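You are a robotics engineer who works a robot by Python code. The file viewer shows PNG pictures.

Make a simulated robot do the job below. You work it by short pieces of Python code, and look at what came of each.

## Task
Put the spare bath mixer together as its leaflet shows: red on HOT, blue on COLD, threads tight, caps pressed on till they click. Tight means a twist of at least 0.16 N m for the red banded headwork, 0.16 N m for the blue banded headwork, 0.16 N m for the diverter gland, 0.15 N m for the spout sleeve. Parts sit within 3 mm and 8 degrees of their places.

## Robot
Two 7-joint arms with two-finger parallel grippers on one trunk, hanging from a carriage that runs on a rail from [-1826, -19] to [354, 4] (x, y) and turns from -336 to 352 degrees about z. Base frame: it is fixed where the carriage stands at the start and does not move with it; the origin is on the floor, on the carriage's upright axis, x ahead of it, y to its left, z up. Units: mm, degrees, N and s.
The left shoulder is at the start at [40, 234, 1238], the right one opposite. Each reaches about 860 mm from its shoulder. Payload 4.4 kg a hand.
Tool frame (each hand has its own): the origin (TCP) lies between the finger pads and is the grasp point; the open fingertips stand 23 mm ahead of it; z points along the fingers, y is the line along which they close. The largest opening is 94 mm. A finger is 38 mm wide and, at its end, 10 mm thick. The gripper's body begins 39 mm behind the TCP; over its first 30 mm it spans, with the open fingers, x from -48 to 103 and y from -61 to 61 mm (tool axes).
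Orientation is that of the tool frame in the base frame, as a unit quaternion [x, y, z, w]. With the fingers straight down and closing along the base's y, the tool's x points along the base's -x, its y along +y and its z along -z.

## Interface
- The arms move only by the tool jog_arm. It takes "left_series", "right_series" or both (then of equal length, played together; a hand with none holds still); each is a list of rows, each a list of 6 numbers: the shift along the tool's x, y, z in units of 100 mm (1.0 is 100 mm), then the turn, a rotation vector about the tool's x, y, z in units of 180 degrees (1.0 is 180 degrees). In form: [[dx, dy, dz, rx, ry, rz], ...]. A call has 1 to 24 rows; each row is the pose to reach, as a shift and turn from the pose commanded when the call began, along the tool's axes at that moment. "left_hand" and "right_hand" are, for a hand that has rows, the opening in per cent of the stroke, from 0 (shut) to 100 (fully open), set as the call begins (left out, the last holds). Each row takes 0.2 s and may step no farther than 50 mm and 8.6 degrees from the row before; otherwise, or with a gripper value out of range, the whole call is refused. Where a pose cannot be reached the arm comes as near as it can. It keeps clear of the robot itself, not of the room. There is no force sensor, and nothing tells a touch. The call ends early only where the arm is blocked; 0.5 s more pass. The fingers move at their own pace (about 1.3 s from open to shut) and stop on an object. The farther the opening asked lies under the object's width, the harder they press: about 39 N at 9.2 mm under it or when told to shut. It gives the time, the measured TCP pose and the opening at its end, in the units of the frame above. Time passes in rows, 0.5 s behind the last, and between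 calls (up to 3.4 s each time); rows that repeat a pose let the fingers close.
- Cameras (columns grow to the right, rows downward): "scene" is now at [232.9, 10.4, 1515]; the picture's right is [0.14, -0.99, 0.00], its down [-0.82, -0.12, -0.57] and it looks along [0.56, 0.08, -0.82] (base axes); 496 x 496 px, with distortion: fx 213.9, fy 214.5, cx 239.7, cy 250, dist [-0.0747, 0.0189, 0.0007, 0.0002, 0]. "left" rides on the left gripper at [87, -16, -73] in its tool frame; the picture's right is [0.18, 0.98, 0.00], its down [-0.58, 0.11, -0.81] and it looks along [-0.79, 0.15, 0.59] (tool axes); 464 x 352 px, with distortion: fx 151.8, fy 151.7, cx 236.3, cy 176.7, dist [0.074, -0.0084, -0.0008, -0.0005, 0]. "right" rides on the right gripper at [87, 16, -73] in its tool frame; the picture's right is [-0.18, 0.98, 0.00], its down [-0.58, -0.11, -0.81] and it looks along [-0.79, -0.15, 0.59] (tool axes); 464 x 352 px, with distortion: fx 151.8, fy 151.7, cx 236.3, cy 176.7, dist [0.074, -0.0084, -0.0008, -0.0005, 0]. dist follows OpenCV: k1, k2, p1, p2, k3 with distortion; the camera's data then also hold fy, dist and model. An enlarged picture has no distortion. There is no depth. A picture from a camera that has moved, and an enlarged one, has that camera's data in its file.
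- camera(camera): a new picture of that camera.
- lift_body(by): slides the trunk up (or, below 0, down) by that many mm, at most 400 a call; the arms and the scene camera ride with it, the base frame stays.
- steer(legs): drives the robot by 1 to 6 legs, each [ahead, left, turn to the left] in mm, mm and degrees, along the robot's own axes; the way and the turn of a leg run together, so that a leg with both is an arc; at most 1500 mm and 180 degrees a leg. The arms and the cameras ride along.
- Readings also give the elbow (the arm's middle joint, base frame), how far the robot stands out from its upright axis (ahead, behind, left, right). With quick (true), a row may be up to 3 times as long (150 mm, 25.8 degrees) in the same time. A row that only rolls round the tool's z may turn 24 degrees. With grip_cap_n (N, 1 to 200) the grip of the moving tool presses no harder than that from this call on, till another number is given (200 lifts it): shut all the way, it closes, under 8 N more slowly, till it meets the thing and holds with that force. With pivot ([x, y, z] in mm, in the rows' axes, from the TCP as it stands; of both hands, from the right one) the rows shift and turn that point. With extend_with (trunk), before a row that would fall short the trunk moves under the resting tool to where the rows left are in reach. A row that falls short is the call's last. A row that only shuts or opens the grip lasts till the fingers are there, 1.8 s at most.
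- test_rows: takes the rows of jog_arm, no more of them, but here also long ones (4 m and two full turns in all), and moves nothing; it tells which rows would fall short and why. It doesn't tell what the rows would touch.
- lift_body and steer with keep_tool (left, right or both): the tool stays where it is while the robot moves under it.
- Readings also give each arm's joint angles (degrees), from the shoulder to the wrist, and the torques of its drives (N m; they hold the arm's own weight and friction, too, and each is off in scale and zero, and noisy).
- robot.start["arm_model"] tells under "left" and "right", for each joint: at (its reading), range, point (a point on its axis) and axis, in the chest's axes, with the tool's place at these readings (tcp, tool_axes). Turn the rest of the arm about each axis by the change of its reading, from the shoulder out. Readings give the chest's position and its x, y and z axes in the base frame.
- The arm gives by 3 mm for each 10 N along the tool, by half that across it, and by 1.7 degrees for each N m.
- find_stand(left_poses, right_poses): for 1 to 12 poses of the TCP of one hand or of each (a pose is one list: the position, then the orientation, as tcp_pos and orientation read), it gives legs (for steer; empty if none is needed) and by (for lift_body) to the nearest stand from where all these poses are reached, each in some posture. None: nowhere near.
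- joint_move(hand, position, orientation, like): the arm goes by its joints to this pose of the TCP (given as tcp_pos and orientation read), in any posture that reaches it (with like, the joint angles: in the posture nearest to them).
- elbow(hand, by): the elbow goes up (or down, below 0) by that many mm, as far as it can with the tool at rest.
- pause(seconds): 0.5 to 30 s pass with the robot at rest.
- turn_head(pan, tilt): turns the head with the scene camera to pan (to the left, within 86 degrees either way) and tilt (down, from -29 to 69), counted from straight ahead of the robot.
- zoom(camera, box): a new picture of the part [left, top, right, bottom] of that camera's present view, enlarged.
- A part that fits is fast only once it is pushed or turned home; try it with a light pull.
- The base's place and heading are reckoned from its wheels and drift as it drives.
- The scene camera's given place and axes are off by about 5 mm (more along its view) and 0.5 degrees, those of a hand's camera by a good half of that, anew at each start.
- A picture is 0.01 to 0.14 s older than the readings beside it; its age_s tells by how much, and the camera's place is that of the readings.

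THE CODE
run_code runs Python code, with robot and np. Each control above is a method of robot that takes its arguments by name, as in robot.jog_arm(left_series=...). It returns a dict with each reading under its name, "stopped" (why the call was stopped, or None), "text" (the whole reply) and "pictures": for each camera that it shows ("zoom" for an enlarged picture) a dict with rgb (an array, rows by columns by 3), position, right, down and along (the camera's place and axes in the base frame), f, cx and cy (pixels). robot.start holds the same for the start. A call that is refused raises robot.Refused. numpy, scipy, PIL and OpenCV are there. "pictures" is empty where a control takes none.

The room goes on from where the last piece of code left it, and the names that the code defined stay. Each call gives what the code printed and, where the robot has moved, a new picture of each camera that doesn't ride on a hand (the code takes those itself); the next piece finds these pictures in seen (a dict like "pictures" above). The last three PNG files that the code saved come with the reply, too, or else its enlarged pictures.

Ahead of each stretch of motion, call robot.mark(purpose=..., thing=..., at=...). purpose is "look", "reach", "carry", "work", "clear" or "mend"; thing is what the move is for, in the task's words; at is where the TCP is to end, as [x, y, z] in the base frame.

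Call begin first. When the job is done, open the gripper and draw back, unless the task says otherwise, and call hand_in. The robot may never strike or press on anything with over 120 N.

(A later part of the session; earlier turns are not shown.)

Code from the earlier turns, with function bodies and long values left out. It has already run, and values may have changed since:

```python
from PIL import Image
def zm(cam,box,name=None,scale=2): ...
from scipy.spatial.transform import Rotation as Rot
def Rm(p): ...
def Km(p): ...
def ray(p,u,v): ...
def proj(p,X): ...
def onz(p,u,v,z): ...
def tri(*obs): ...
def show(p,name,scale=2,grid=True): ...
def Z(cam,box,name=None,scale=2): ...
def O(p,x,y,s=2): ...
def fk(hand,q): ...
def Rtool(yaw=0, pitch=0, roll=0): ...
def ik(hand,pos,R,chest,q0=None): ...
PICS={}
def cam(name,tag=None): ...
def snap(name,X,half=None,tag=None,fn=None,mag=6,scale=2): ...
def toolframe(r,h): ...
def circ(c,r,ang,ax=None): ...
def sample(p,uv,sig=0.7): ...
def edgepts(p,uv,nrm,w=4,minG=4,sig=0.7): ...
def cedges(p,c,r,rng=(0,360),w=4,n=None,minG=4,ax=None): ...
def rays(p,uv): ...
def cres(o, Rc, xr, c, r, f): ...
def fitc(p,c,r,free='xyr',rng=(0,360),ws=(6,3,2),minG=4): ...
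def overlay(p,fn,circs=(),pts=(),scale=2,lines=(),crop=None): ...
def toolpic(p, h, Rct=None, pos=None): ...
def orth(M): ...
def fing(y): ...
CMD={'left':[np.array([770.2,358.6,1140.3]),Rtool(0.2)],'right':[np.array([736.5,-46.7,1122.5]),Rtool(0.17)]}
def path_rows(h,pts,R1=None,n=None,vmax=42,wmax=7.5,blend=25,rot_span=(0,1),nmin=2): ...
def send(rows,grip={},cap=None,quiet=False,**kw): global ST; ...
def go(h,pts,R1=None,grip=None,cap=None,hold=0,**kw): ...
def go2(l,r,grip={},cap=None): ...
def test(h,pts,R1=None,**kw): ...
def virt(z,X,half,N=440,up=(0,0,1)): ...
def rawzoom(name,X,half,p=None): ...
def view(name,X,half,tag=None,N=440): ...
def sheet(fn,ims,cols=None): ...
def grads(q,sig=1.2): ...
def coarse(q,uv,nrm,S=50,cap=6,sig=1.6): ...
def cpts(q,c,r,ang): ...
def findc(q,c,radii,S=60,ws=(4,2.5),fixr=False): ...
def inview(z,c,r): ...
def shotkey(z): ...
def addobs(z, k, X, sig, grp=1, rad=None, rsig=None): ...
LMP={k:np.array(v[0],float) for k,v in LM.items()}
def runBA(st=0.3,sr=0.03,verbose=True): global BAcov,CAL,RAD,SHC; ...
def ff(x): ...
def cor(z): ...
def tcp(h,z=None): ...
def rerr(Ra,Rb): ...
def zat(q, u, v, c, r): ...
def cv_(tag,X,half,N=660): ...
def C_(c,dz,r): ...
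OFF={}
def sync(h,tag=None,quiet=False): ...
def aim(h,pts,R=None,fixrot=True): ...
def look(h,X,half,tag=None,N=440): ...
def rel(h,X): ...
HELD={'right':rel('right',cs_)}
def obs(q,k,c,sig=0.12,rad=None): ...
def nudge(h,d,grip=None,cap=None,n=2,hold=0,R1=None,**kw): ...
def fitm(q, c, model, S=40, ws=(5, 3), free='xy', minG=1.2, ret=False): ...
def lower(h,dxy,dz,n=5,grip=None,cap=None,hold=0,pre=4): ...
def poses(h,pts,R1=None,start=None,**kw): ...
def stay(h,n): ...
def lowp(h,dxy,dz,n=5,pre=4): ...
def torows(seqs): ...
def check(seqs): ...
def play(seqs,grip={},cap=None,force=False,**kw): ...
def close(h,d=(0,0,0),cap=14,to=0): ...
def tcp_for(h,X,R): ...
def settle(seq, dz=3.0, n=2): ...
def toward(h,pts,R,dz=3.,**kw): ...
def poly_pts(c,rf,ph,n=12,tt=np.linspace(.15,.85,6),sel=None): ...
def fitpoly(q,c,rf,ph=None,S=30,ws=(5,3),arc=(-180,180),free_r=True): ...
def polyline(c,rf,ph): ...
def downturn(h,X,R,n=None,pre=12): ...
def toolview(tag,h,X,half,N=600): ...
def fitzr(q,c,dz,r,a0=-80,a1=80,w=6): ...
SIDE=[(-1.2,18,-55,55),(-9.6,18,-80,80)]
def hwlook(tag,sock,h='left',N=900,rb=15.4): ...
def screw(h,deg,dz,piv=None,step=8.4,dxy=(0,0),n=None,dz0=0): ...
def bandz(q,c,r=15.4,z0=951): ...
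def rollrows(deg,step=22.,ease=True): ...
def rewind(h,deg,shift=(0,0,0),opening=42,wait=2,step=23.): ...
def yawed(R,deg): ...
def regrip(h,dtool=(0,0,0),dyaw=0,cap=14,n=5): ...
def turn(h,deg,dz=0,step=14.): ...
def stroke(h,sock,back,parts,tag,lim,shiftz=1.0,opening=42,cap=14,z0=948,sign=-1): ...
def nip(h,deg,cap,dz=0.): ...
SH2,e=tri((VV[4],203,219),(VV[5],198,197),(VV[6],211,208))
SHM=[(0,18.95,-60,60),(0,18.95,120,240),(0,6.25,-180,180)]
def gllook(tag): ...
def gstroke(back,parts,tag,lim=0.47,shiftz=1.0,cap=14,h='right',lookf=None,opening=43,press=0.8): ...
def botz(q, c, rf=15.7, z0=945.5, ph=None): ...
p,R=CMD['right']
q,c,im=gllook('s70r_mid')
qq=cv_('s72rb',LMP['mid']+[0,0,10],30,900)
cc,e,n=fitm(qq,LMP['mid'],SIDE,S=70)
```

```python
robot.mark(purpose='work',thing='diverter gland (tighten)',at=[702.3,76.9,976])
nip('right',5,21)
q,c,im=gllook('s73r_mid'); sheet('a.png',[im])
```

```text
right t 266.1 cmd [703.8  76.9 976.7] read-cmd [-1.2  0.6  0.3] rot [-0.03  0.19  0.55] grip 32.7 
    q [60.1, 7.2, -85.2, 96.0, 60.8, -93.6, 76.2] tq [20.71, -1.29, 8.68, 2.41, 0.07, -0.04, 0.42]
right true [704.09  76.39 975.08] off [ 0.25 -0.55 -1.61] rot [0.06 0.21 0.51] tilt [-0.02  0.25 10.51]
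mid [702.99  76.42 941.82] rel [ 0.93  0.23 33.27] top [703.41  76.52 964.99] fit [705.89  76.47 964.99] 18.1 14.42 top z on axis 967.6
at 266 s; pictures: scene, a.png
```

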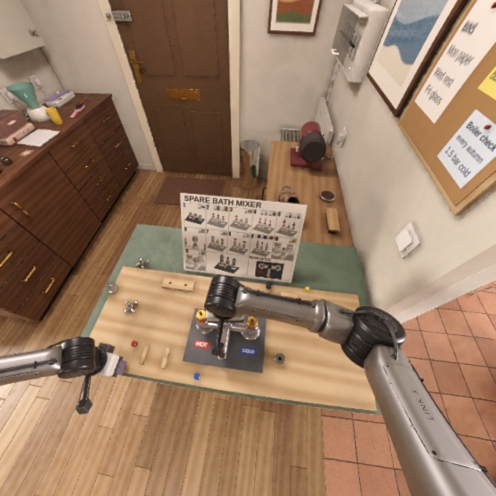

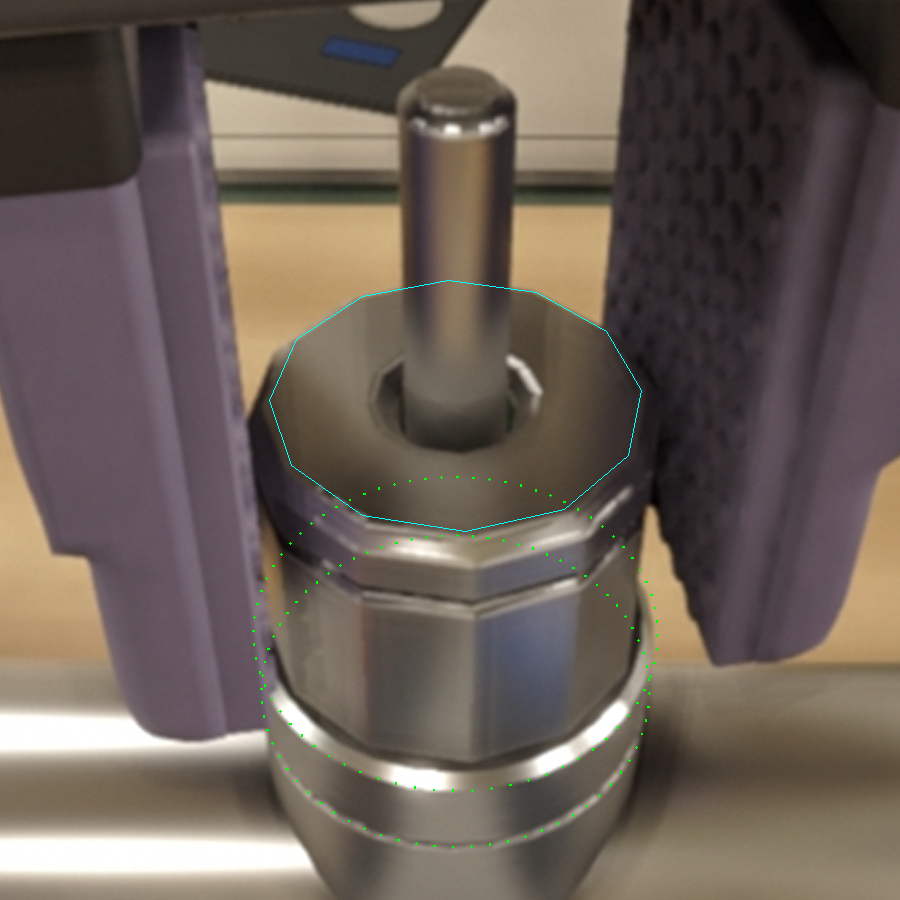

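```python
nip('right',7,33)
q,c,im=gllook('s74r_mid'); sheet('a.png',[im])
```

```text
right t 267.4 cmd [703.8  76.9 976.7] read-cmd [-1.3  0.6  0.3] rot [-0.01  0.08  0.78] grip 32.4 
    q [59.2, 7.1, -84.1, 96.0, 59.9, -94.5, 82.4] tq [20.52, -1.76, 8.55, 2.95, 0.08, 0.08, 0.52]
right true [703.47  76.68 975.75] off [-0.37 -0.26 -0.95] rot [0.1  0.11 0.7 ] tilt [-0.    0.14  3.7 ]
mid [702.9   76.84 941.82] rel [ 0.48  0.19 33.93] top [702.83  76.89 965.65] fit [705.18  76.55 965.65] 15.2 14.5 top z on axis 967.72
at 267 s; pictures: scene, a.png
```

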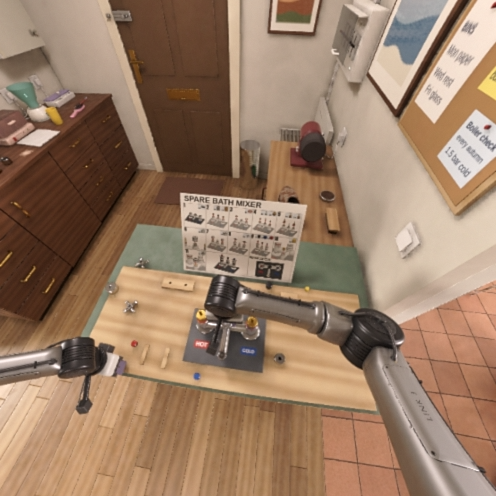

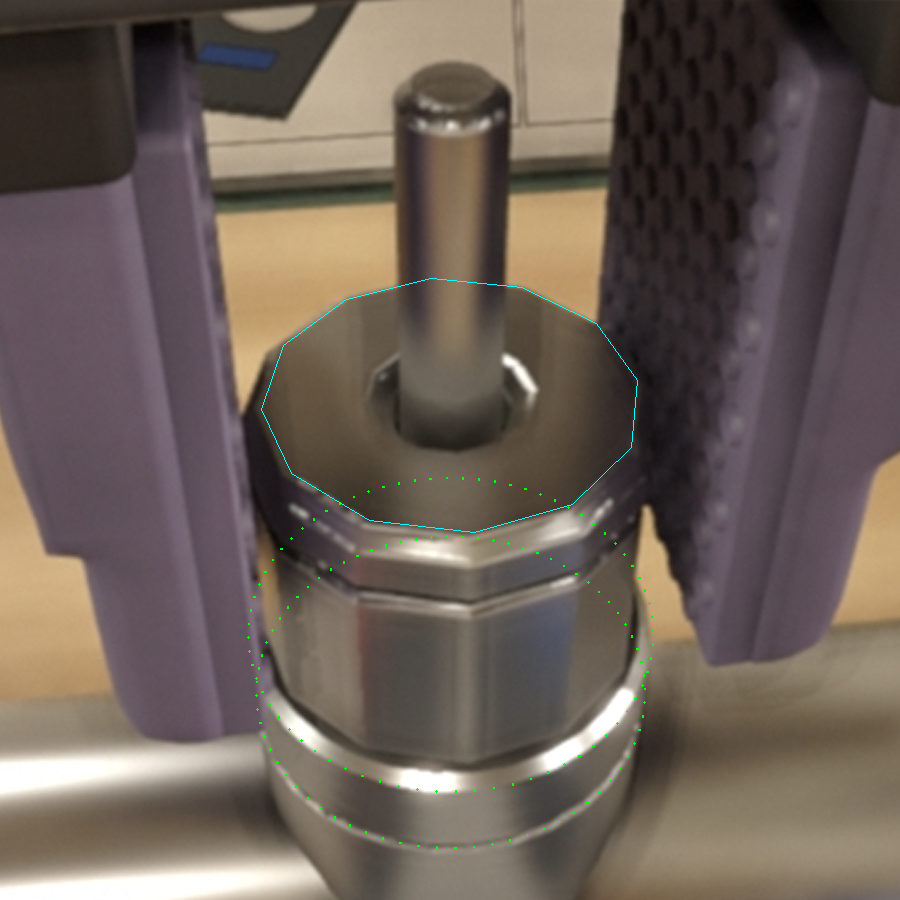

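```python
OFF['right']=(np.array([-0.5,0.3,-0.5]),Rot.from_rotvec(np.radians([0,0.05,0])).as_matrix())
OFF['left']=(np.array([0.,1.6,-0.5]),Rot.from_rotvec(np.radians([.05,0.15,0.1])).as_matrix())
robot.mark(purpose='carry',thing='chrome shroud to the HOT headwork (right hand draws back)',at=[702,152.3,1054])
R=Rtool(0)
sr=stay('right',3)+poses('right',blend=14,vmax=46,**aim('right',[[703,76.8,1050],[800,-190,1030]],R))
g=tcp_for('left',[702,152.3,1018+25.5],R)
sl=toward('left',[[533,400,965],[640,270,1068],g+[0,0,16],g],R,blend=[35,50,13],vmax=44)
print(len(sl),len(sr))
play({'right':sr,'left':stay('left',3)+sl},grip={'right':42},cap=14)
def shlook(tag,sock,dz=55,half=55):
    sync('left'); t,Rt=tcp('left'); top=t+Rt@HELD['left']
    q=look('left',LMP[sock]+[0,0,dz],half,tag,1000)
    ch,ph,rf,e,n=fitpoly(q,LMP[sock]+[0,0,33.3],13.45,S=35,arc=[(-120,120)],free_r=False); print('headwork',ch,ph,e,n)
    c,e,n=fitm(q,LMP[sock],SIDE,S=35); print(sock,c,e,n)
    c1,e,n=fitm(q,top,SHM,S=15); print('shroud',top,c1,e,'need',ch[:2]-c1[:2],c[:2]-c1[:2])
    return q,ch,c1,overlay(q,None,[C_(c1,0,18.95),C_(c1,-25,20.5),C_(c,-9.6,18)],lines=[polyline(ch,13.45,ph)],scale=1)
q,ch,c1,im=shlook('s75l_hot','hot'); sheet('a.png',[im])
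```

```text
14 14
right t 271.5 cmd [ 800.5 -190.3 1030.5] read-cmd [0.9 0.7 0.8] rot [ 0.11 -0.06  0.23] grip 42.6 
    q [62.9, 40.9, -73.6, 102.4, 70.0, -92.2, 58.1] tq [21.94, 4.0, 8.92, 1.8, 0.18, 0.15, 0.18]
left t 271.5 cmd [ 702.3  150.7 1054.9] read-cmd [-0.8  0.4  0.5] rot [-0.06  0.26  0.33] grip 40.7 
    q [80.5, 41.9, -97.1, 122.2, 76.8, -82.5, 81.6] tq [23.05, 0.92, 5.62, 3.73, -0.03, 0.19, -0.03]
left true [ 701.63  151.31 1054.8 ] off [-0.67  0.61 -0.1 ] rot [0.   0.31 0.25] tilt [-0.05  0.16  0.15]
headwork [702.48 152.45 975.12] 25.18318484101592 0.076 37
hot [704.99 153.57 941.82] 0.58 105
shroud [ 701.3  151.3 1043.9] [ 701.4   151.37 1043.9 ] 0.81 need [1.08 1.08] [3.6 2.2]
at 272 s; pictures: scene, a.png
```

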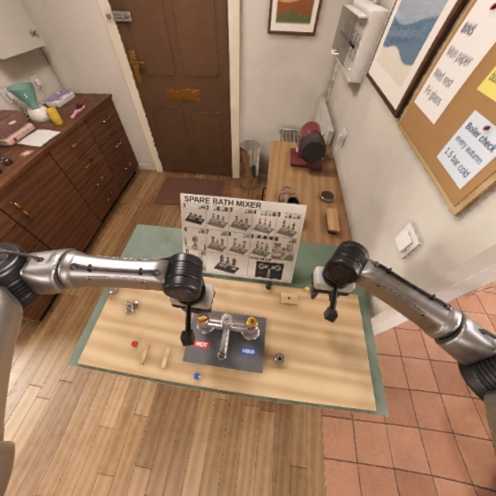

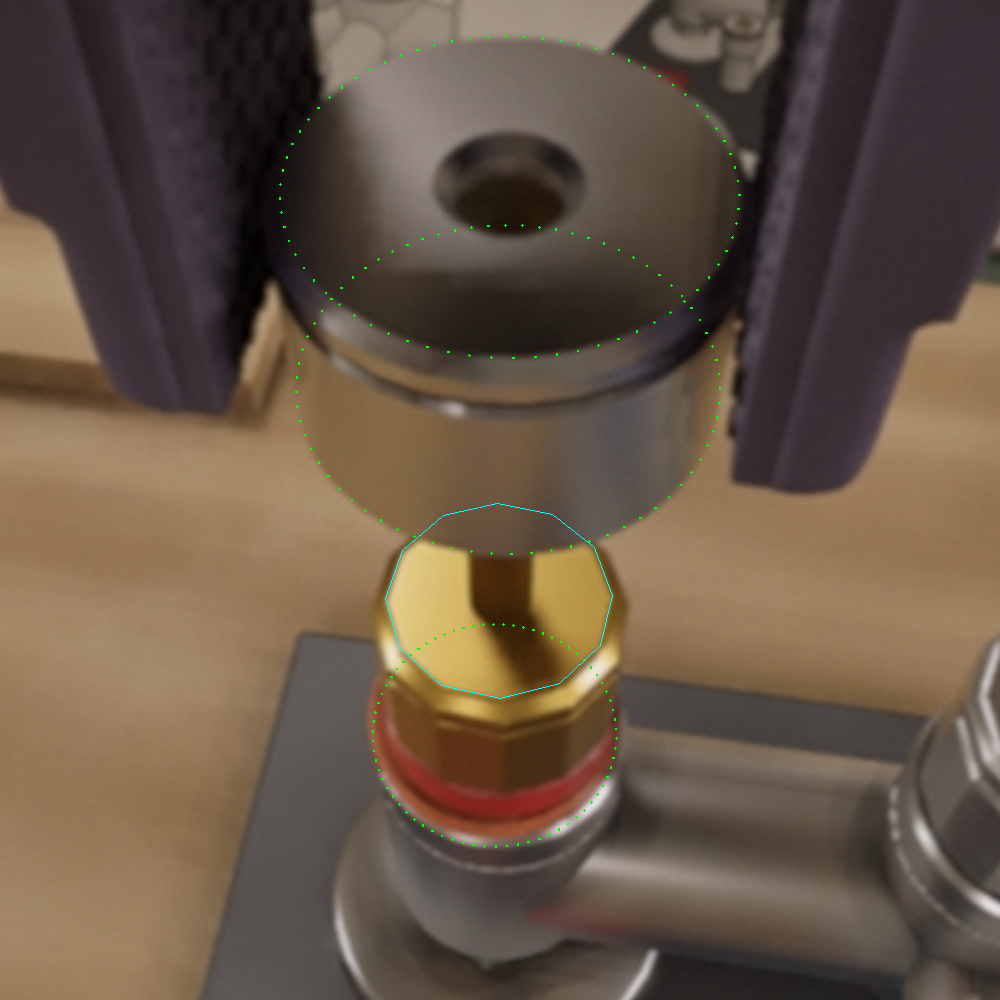

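```python
robot.mark(purpose='carry',thing='chrome shroud onto the HOT headwork',at=[702.4,152.4,991])
play({'left':lowp('left',[1.0,0.9],-64,9,pre=9)})
sync('left','s76_left'); t,Rt=tcp('left'); top=t+Rt@HELD['left']
q=look('left',LMP['hot']+[0,0,28],42,'s76l_hot',1000); c,e,n=fitm(q,LMP['hot'],SIDE,S=25); print(c,e,n)
c1,e,n=fitm(q,top,SHM[:1]+[(0,18.95,120,160),(0,18.95,200,240),(0,6.25,-110,110)],S=25); print(top,c1,e)
sheet('a.png',[overlay(q,None,[C_(top,0,18.95),C_(top,-25,20.5),C_(c,-9.6,18)],scale=1)])
```

```text
left t 273.6 cmd [703.3 151.6 990.9] read-cmd [0.3 0.4 0.2] rot [0.05 0.26 0.33] grip 40.7 
    q [75.4, 40.5, -101.2, 117.9, 70.2, -77.4, 80.7] tq [22.66, 1.05, 5.31, 4.24, 0.0, 0.11, -0.03]
left true [702.52 152.01 992.57] off [-0.78  0.41  1.67] rot [-0.09  0.25  0.19] tilt [-0.14  0.1   0.09]
[701.58 151.95 941.82] 0.7 76
[702.2  151.99 981.67] [702.41 152.09 981.67] 0.6
at 274 s; pictures: scene, a.png
```

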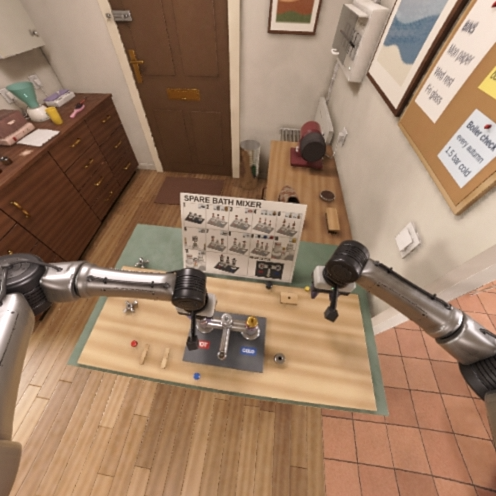

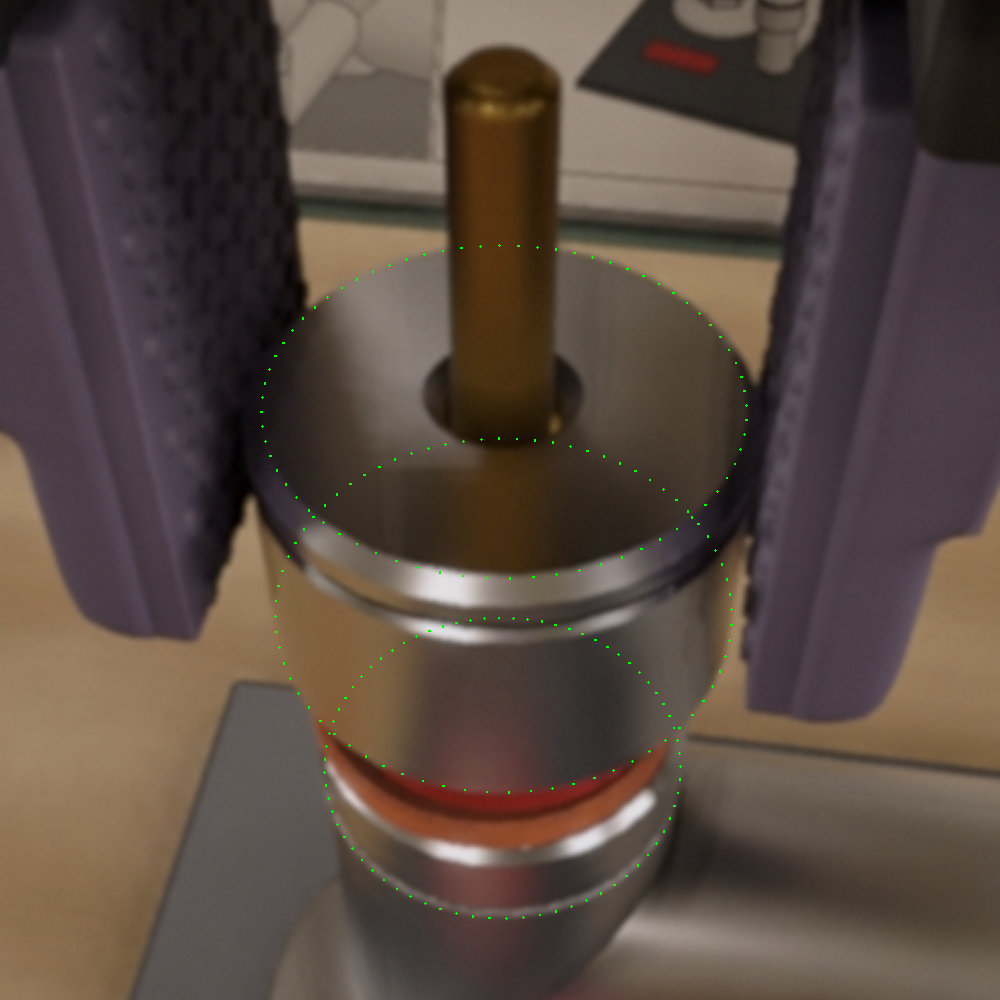

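```python
robot.mark(purpose='carry',thing='chrome shroud onto the HOT headwork',at=[702.2,152.2,988])
play({'left':poses('left',[CMD['left'][0]+[-0.3,0,-4]],n=2)})
sync('left','s77_left'); t,Rt=tcp('left'); top=t+Rt@HELD['left']
q=look('left',LMP['hot']+[0,0,28],42,'s77l_hot',1000); c,e,n=fitm(q,LMP['hot'],SIDE,S=25); print(c,e,n)
c1,e,n=fitm(q,top,SHM[:1]+[(0,18.95,120,160),(0,18.95,200,240),(0,6.25,-110,110)],S=25); print(top,c1,e)
sheet('a.png',[overlay(q,None,[C_(top,0,18.95),C_(top,-25,20.5),C_(c,-9.6,18)],scale=1)])
```

```text
left t 274.3 cmd [703.  151.6 986.9] read-cmd [ 0.2 -0.2  2.3] rot [-0.06  0.15  0.33] grip 41.0 
    q [75.2, 40.5, -101.2, 117.8, 70.0, -77.3, 80.7] tq [19.52, 1.36, 3.7, 1.99, -0.24, 0.38, -0.15]
left true [702.27 151.23 990.57] off [-0.73 -0.37  3.67] rot [-0.03  0.19  0.29] tilt [-0.08  0.04  0.19]
[700.59 151.1  941.82] 0.41 81
[701.96 151.21 979.67] [702.85 151.42 979.67] 0.77
at 274 s; pictures: scene, a.png
```

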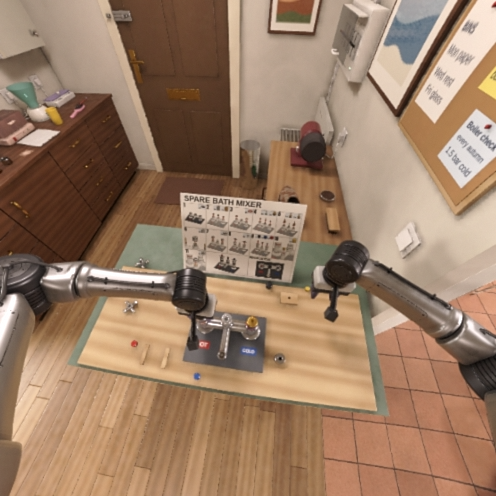

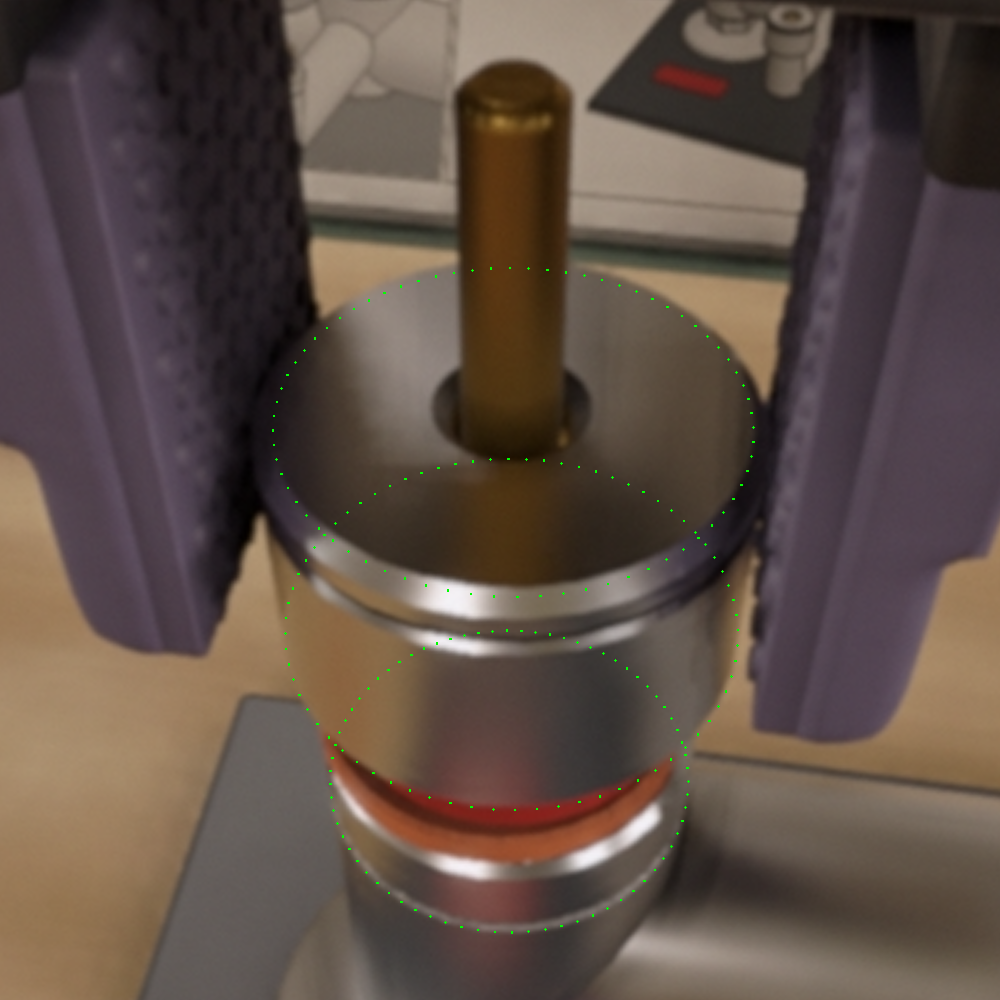

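```python
p=cam('scene','s_now')
Image.fromarray(p['rgb']).resize((992,992),Image.LANCZOS).save('a.png')
print(list(PICS.keys()))
```

```text
['s1_scene', 's1_left', 's1_right', 's1_mix', 's1r_cold', 's1r_pl', 's1_a', 's1_b', 's1_c', 's1_d', 's1_e', 's1_f', 's1_g', 's1l_ring2', 's1l_block', 's1l_far', 's1l_h1', 's1r_ring2', 's1r_block', 's1r_aer', 's1r_mid', 's2_scene', 's2_left', 's2_right', 's2l_seatA', 's2l_ring1', 's2l_hot', 's2l_blue', 's2r_spring', 's2l_red', 's2l_label', 's2l_redcap', 's2l_h1', 's2r_sleeve', 's2r_pl', 's2l_pl', 's2_far', 's2_mix', 's2_d', 's0_a', 's0_b', 's0_mix', 's0l_a', 's0r_a', 's0r_b', 's2l_ring2', 's2l_mid', 's2r_cold', 's3_left', 's3_right', 's3l_seatA', 's3r_spring', 's3_scene', 's4_left', 's4_right', 's4l_seatA', 's4r_spring', 's5_left', 's5l_seatA', 's6_left', 's6l_seatA', 's7_left', 's7_right', 's7l_hot', 's8_left', 's8l_hot', 's9_left', 's9_right', 's9l_seatB', 's9r_mid', 's10_left', 's10_right', 's10l_seatB', 's10r_mid', 's11_left', 's11l_seatB', 's12_left', 's12l_cold', 's13_left', 's13l_cold', 's14_left', 's14l_cold', 's14_scene', 's14_hot', 's15_left', 's15l_ring2', 's15_scene', 's15_mix', 's16_left', 's16l_ring2', 's17_left', 's17l_ring2', 's18_left', 's18l_cold', 's19_left', 's19l_cold', 's20_left', 's20l_ring1', 's20_scene', 's20_cold', 's21_left', 's21l_ring1', 's22_left', 's22l_ring1', 's22_scene', 's23_left', 's23_right', 's23l_hot', 's23r_pl', 's24_left', 's24_right', 's24l_hot', 's24r_pl', 's25_left', 's25_right', 's26_left', 's26_right', 's27_left', 's27_right', 's27l_j1', 's27r_mid', 's27_scene', 's27_hot', 's27r_hot', 's28_left', 's28_right', 's28l_j1', 's28r_mid', 's29_left', 's29_right', 's29l_j1', 's29r_mid', 's30_left', 's30l_cold', 's30_scene', 's30_mid', 's30l_mid', 's31_left', 's31l_cold', 's31_scene', 's31_j2',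 's31_red', 's32_left', 's32l_j2', 's32_scene', 's32_mix', 's33_left', 's33l_j2', 's34_left', 's34l_j2', 's35_left', 's35l_hot', 's36_left', 's36l_hot', 's37_left', 's37l_red', 's37_scene', 's37_mix', 's38_left', 's38l_red', 's39_left', 's39l_red', 's40_left', 's40l_hot', 's41l_hot', 's41_scene', 's41_hot', 's42l_hot', 's43l_hot', 's44l_hot', 's45l_hot', 's46l_hot', 's47l_hot', 's48la', 's48lb', 's49la', 's49lb', 's50la', 's50lb', 's51l_hot', 's52_left', 's52l_blue', 's52_scene', 's52_mix', 's53_left', 's53l_blue', 's54_left', 's54l_blue', 's55_left', 's55l_cold', 's56l_cold', 's57l_cold', 's58la', 's58lb', 's59la', 's59lb', 's60la', 's60lb', 's61la', 's61lb', 's61_scene', 's61_gl', 's61_sh1', 's62_left', 's62_right', 's62r_gl', 's62l_sh1', 's63_left', 's63_right', 's63r_gl', 's63l_sh1', 's64_left', 's64_right', 's64r_gl', 's64l_sh1', 's64_scene', 's64_pl', 's65_right', 's65r_mid', 's66_right', 's66r_mid', 's67r_mid', 's68r_mid', 's69ra', 's69rb', 's70r_mid', 's71ra', 's71rb', 's72ra', 's72rb', 's73r_mid', 's74r_mid', 's75l_hot', 's76_left', 's76l_hot', 's77_left', 's77l_hot', 's_now']
at 274 s; pictures: a.png
```

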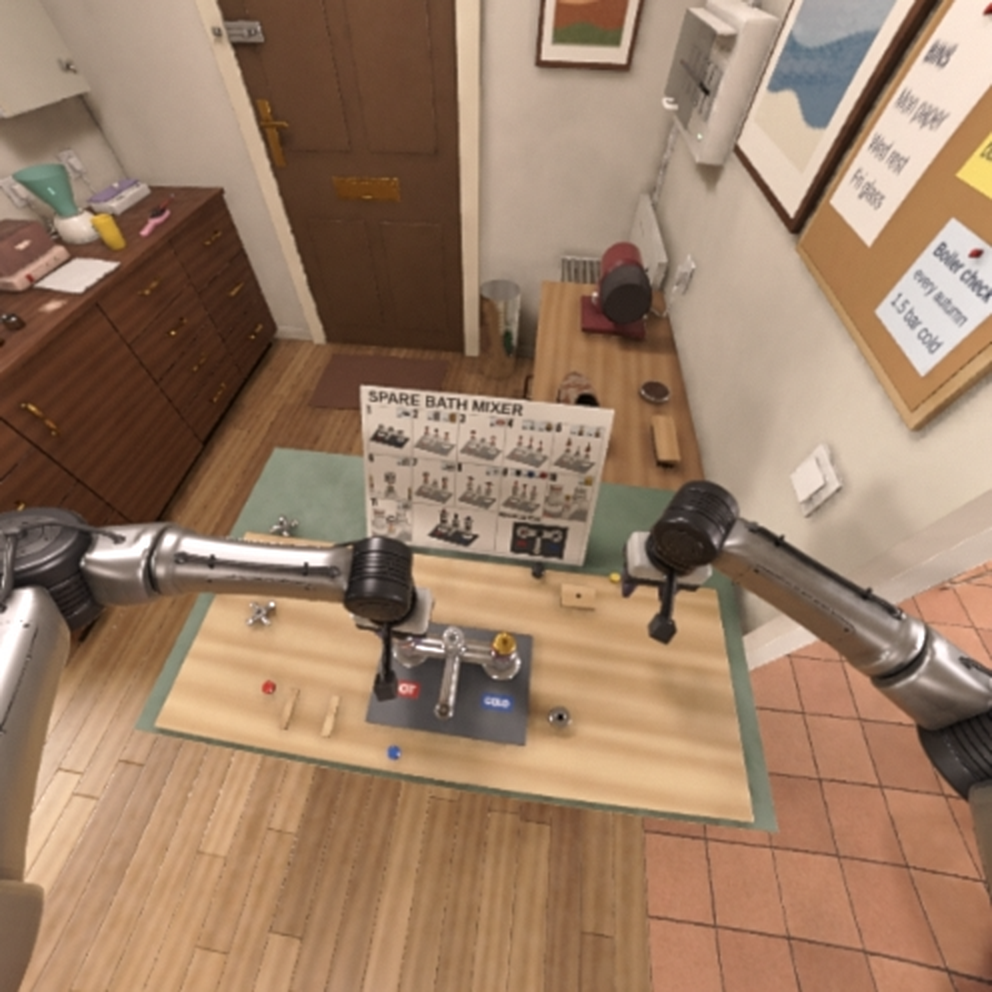

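```python
z=robot.zoom(camera='scene',box=[180,222,250,292])['pictures']['zoom']; Image.fromarray(z['rgb']).resize((1000,1000),Image.LANCZOS).save('a.png')
z=robot.zoom(camera='scene',box=[235,222,305,292])['pictures']['zoom']; Image.fromarray(z['rgb']).resize((1000,1000),Image.LANCZOS).save('b.png')
print(z['rgb'].shape)
```

```text
(496, 496, 3)
at 274 s; pictures: a.png, b.png
```

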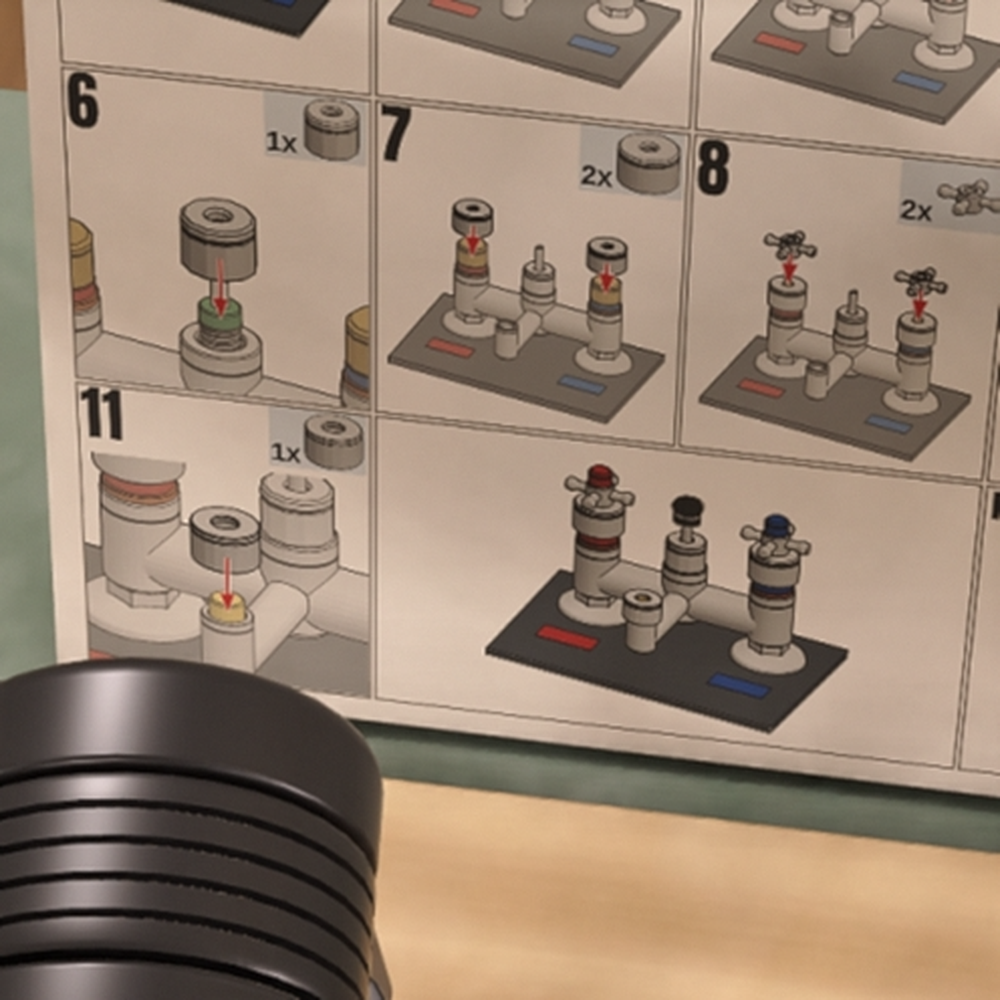

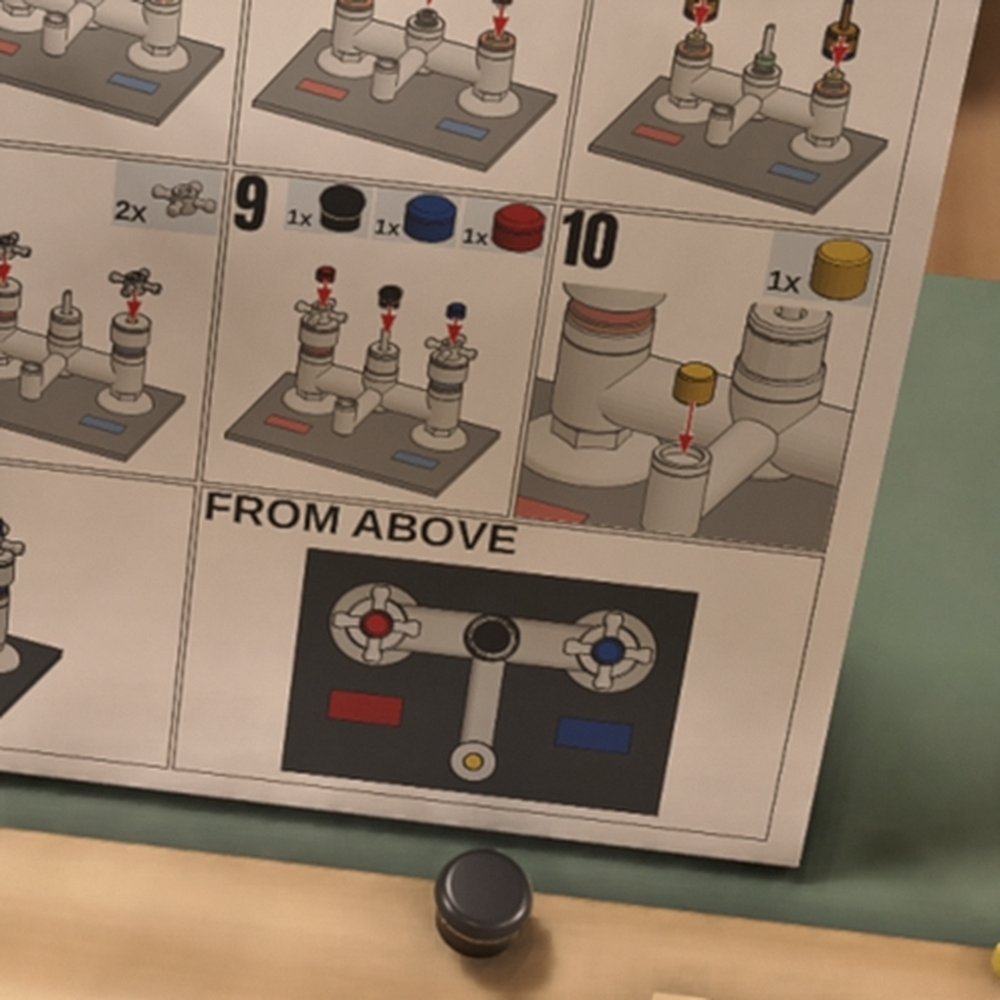

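```python
p0,R0=CMD['left']
robot.mark(purpose='clear',thing='first shroud on HOT',at=[703.0,151.6,1048.0])
a=[(p0+[0,0,3.0],R0)]*3
s1=poses('left',[p0+[0,0,40]],start=a[-1],n=2)
play({'left':a+s1},grip={'left':56})
OFF['left']=(np.array([-0.5,-0.3,0.]),OFF['left'][1])
q=sync('left','s78_left'); q=look('left',LMP['hot']+[0,0,35],55,'s78l_hot',700); sheet('a.png',[q])
```

```text
left t 275.6 cmd [ 703.   151.6 1026.9] read-cmd [ 0.1  1.6 -0. ] rot [-0.07  0.15  0.44] grip 55.8 
    q [78.2, 41.6, -98.8, 120.6, 73.7, -80.3, 81.0] tq [22.56, 0.65, 5.37, 3.44, 0.07, 0.04, -0.12]
left true [ 703.34  153.52 1026.38] off [ 0.34  1.92 -0.52] rot [-0.06  0.11  0.36] tilt [-0.11 -0.04  0.26]
at 276 s; pictures: scene, a.png
```

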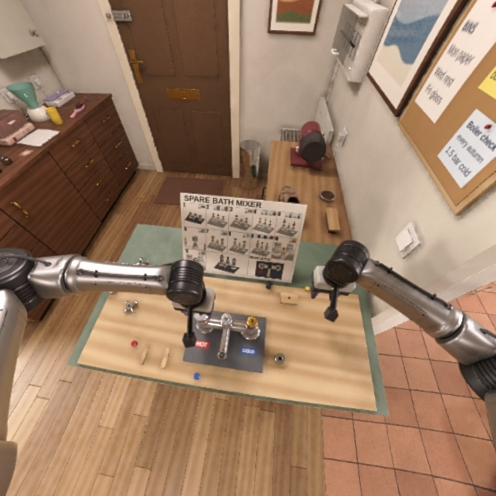

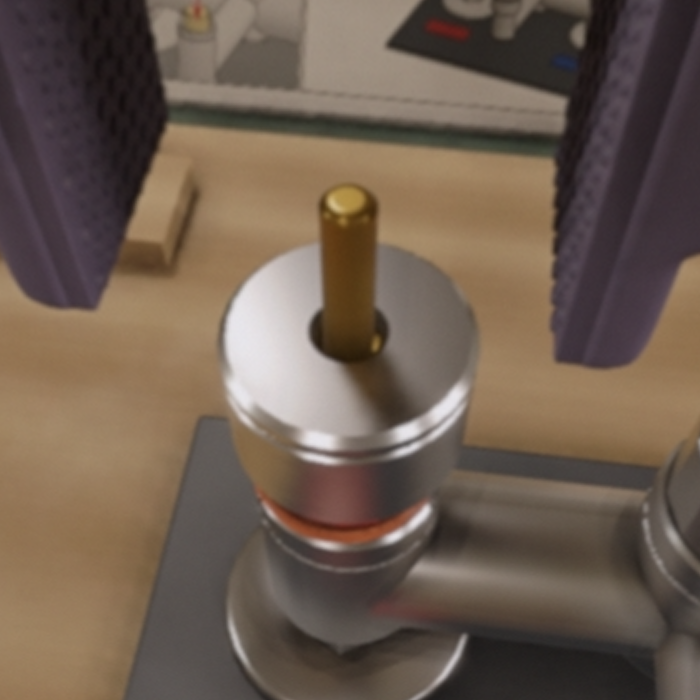

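```python
OFF['left']=(np.array([0.,0.5,-0.3]),np.eye(3))
robot.mark(purpose='reach',thing='second shroud',at=[774.8,528.8,928.0])
seq=toward('left',[[704,156,1050],[730,300,1040],[772,515,975],[774.8,528.8,928]],Rtool(0),blend=25,vmax=42)
print(len(seq)); 
play({'left':seq},grip={'left':56})
sync('left','s79_left'); q=look('left',SH2,45,'s79l_sh2',900)
c,e,n=fitm(q,SH2,SHM,S=40); print(c,e,n,rel('left',c))
im=overlay(q,None,[C_(c,0,18.95),C_(c,-25,20.5)],scale=1)
q2=look('left',[902.8,466.8,865],50,'s79l_h2',900)
sheet('a.png',[im,q2])
```

```text
16
left t 279.1 cmd [774.8 528.3 928.3] read-cmd [-0.6  1.7  1. ] rot [-0.11  0.11  0.34] grip 55.8 
    q [70.2, 66.6, -100.8, 79.6, 87.1, -60.2, 14.5] tq [19.73, 7.06, 4.77, 1.08, -0.02, 0.13, -0.06]
left true [773.05 528.13 928.83] off [-1.75 -0.17  0.53] rot [-0.06  0.14  0.17] tilt [-0.06  0.14  0.17]
[773.21 527.6  885.93] 0.66 293 [-0.26 -0.49 42.91]
at 279 s; pictures: scene, a.png
```

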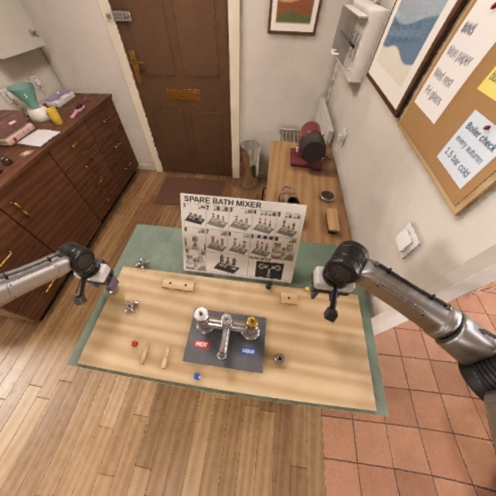

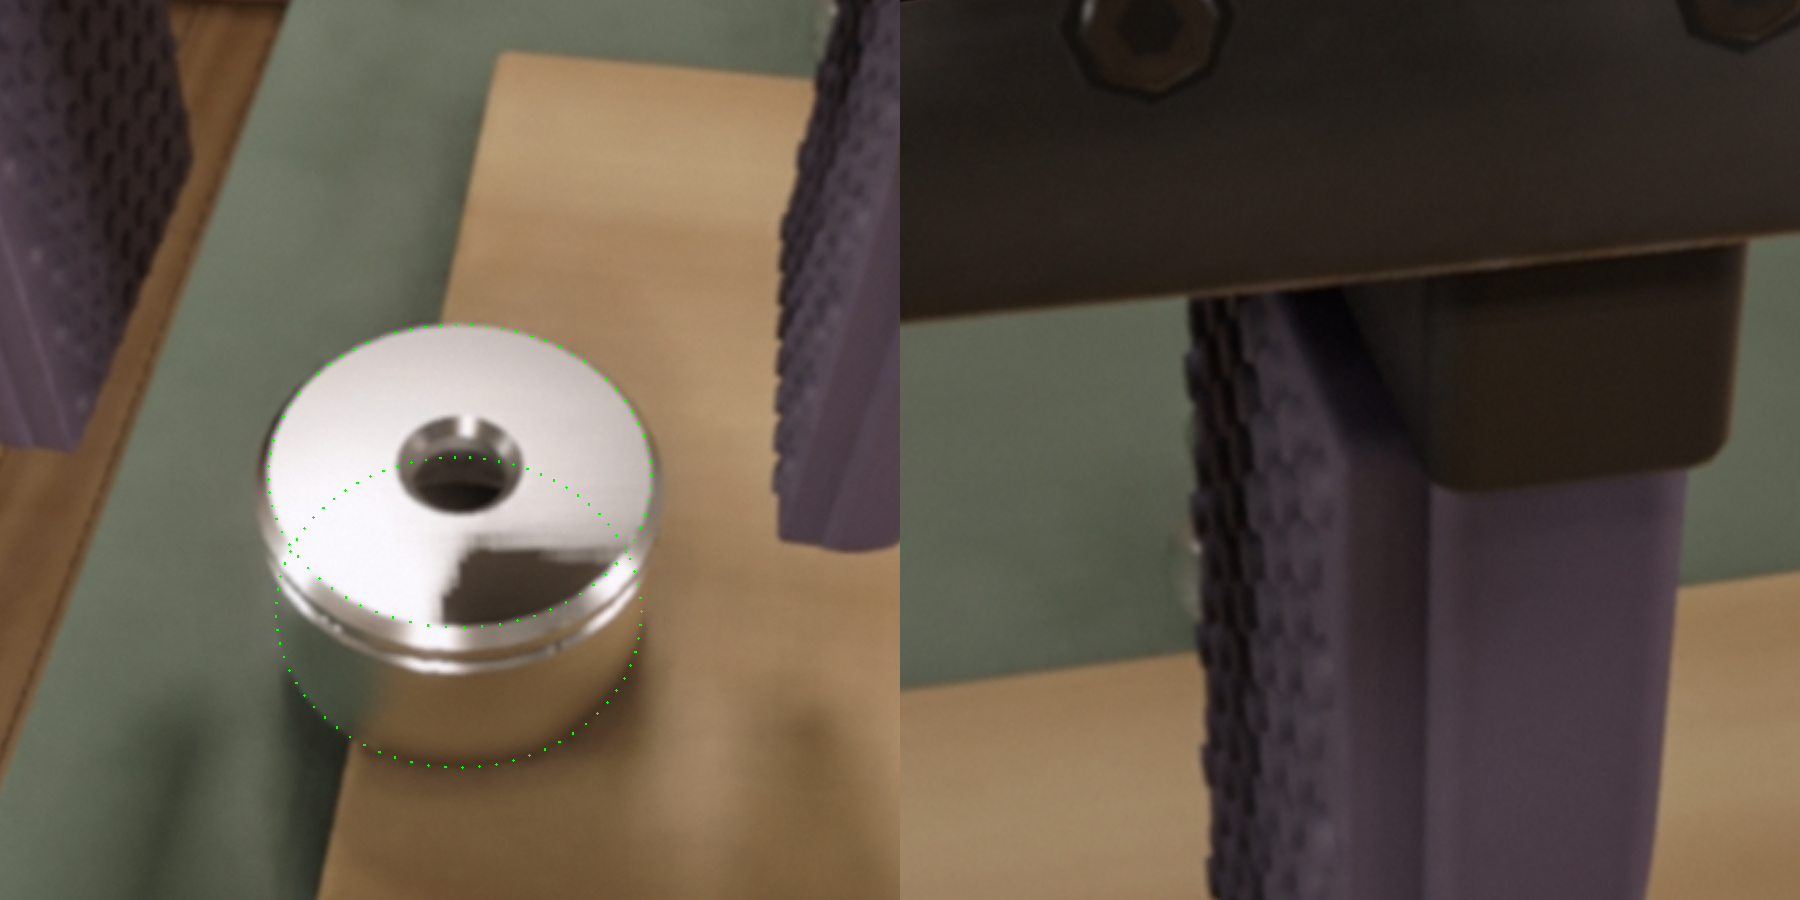

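```python
v=rel('left',c); R=CMD['left'][1]; d=R@np.r_[v[:2],0]
robot.mark(purpose='reach',thing='second shroud',at=[773.3,527.6,896.0])
play({'left':lowp('left',d[:2],-32.8,n=4,pre=12)})
close('left',cap=14)
sync('left','s80_left'); t,Rt=tcp('left'); q=look('left',t+Rt@np.array([0,0,10.]),40,'s80l_sh2',900)
c1,e,n=fitm(q,t+Rt@np.array([0,0,10.3]),SHM,S=25); print(c1,e,n,rel('left',c1))
im=overlay(q,None,[C_(c1,0,18.95)],scale=1)
cam('scene','s80_scene')
q1=look('scene',LMP['h1'],50,'s80_h1',700); q2=look('scene',[902.8,466.8,868],50,'s80_h2',700); q3=look('scene',LMP['mid']+[-20,0,20],120,'s80_mix',900)
sheet('a.png',[im,q3]); sheet('b.png',[q1,q2])
```

```text
left t 280.2 cmd [775.1 527.8 895.5] read-cmd [-1.2  0.9  0.9] rot [-0.11  0.11  0.34] grip 55.8 
    q [66.5, 64.0, -100.7, 75.7, 87.4, -56.7, 13.4] tq [20.64, 8.54, 4.83, 1.6, -0.05, 0.15, -0.03]
left t 282.2 cmd [775.1 527.8 895.5] read-cmd [-1.4  1.   0.9] rot [-0.11 -0.    0.23] grip 39.5 
    q [66.5, 64.1, -100.7, 75.8, 87.4, -56.7, 13.4] tq [20.42, 8.52, 4.71, 1.13, -0.01, 0.11, -0.1]
left true [774.14 527.85 895.2 ] off [-0.92  0.03 -0.3 ] rot [-0.15  0.08  0.12] tilt [-0.15  0.08  0.12]
[775.41 527.93 884.9 ] 0.64 256 [-1.29  0.11 10.3 ]
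at 282 s; pictures: scene, a.png, b.png
```

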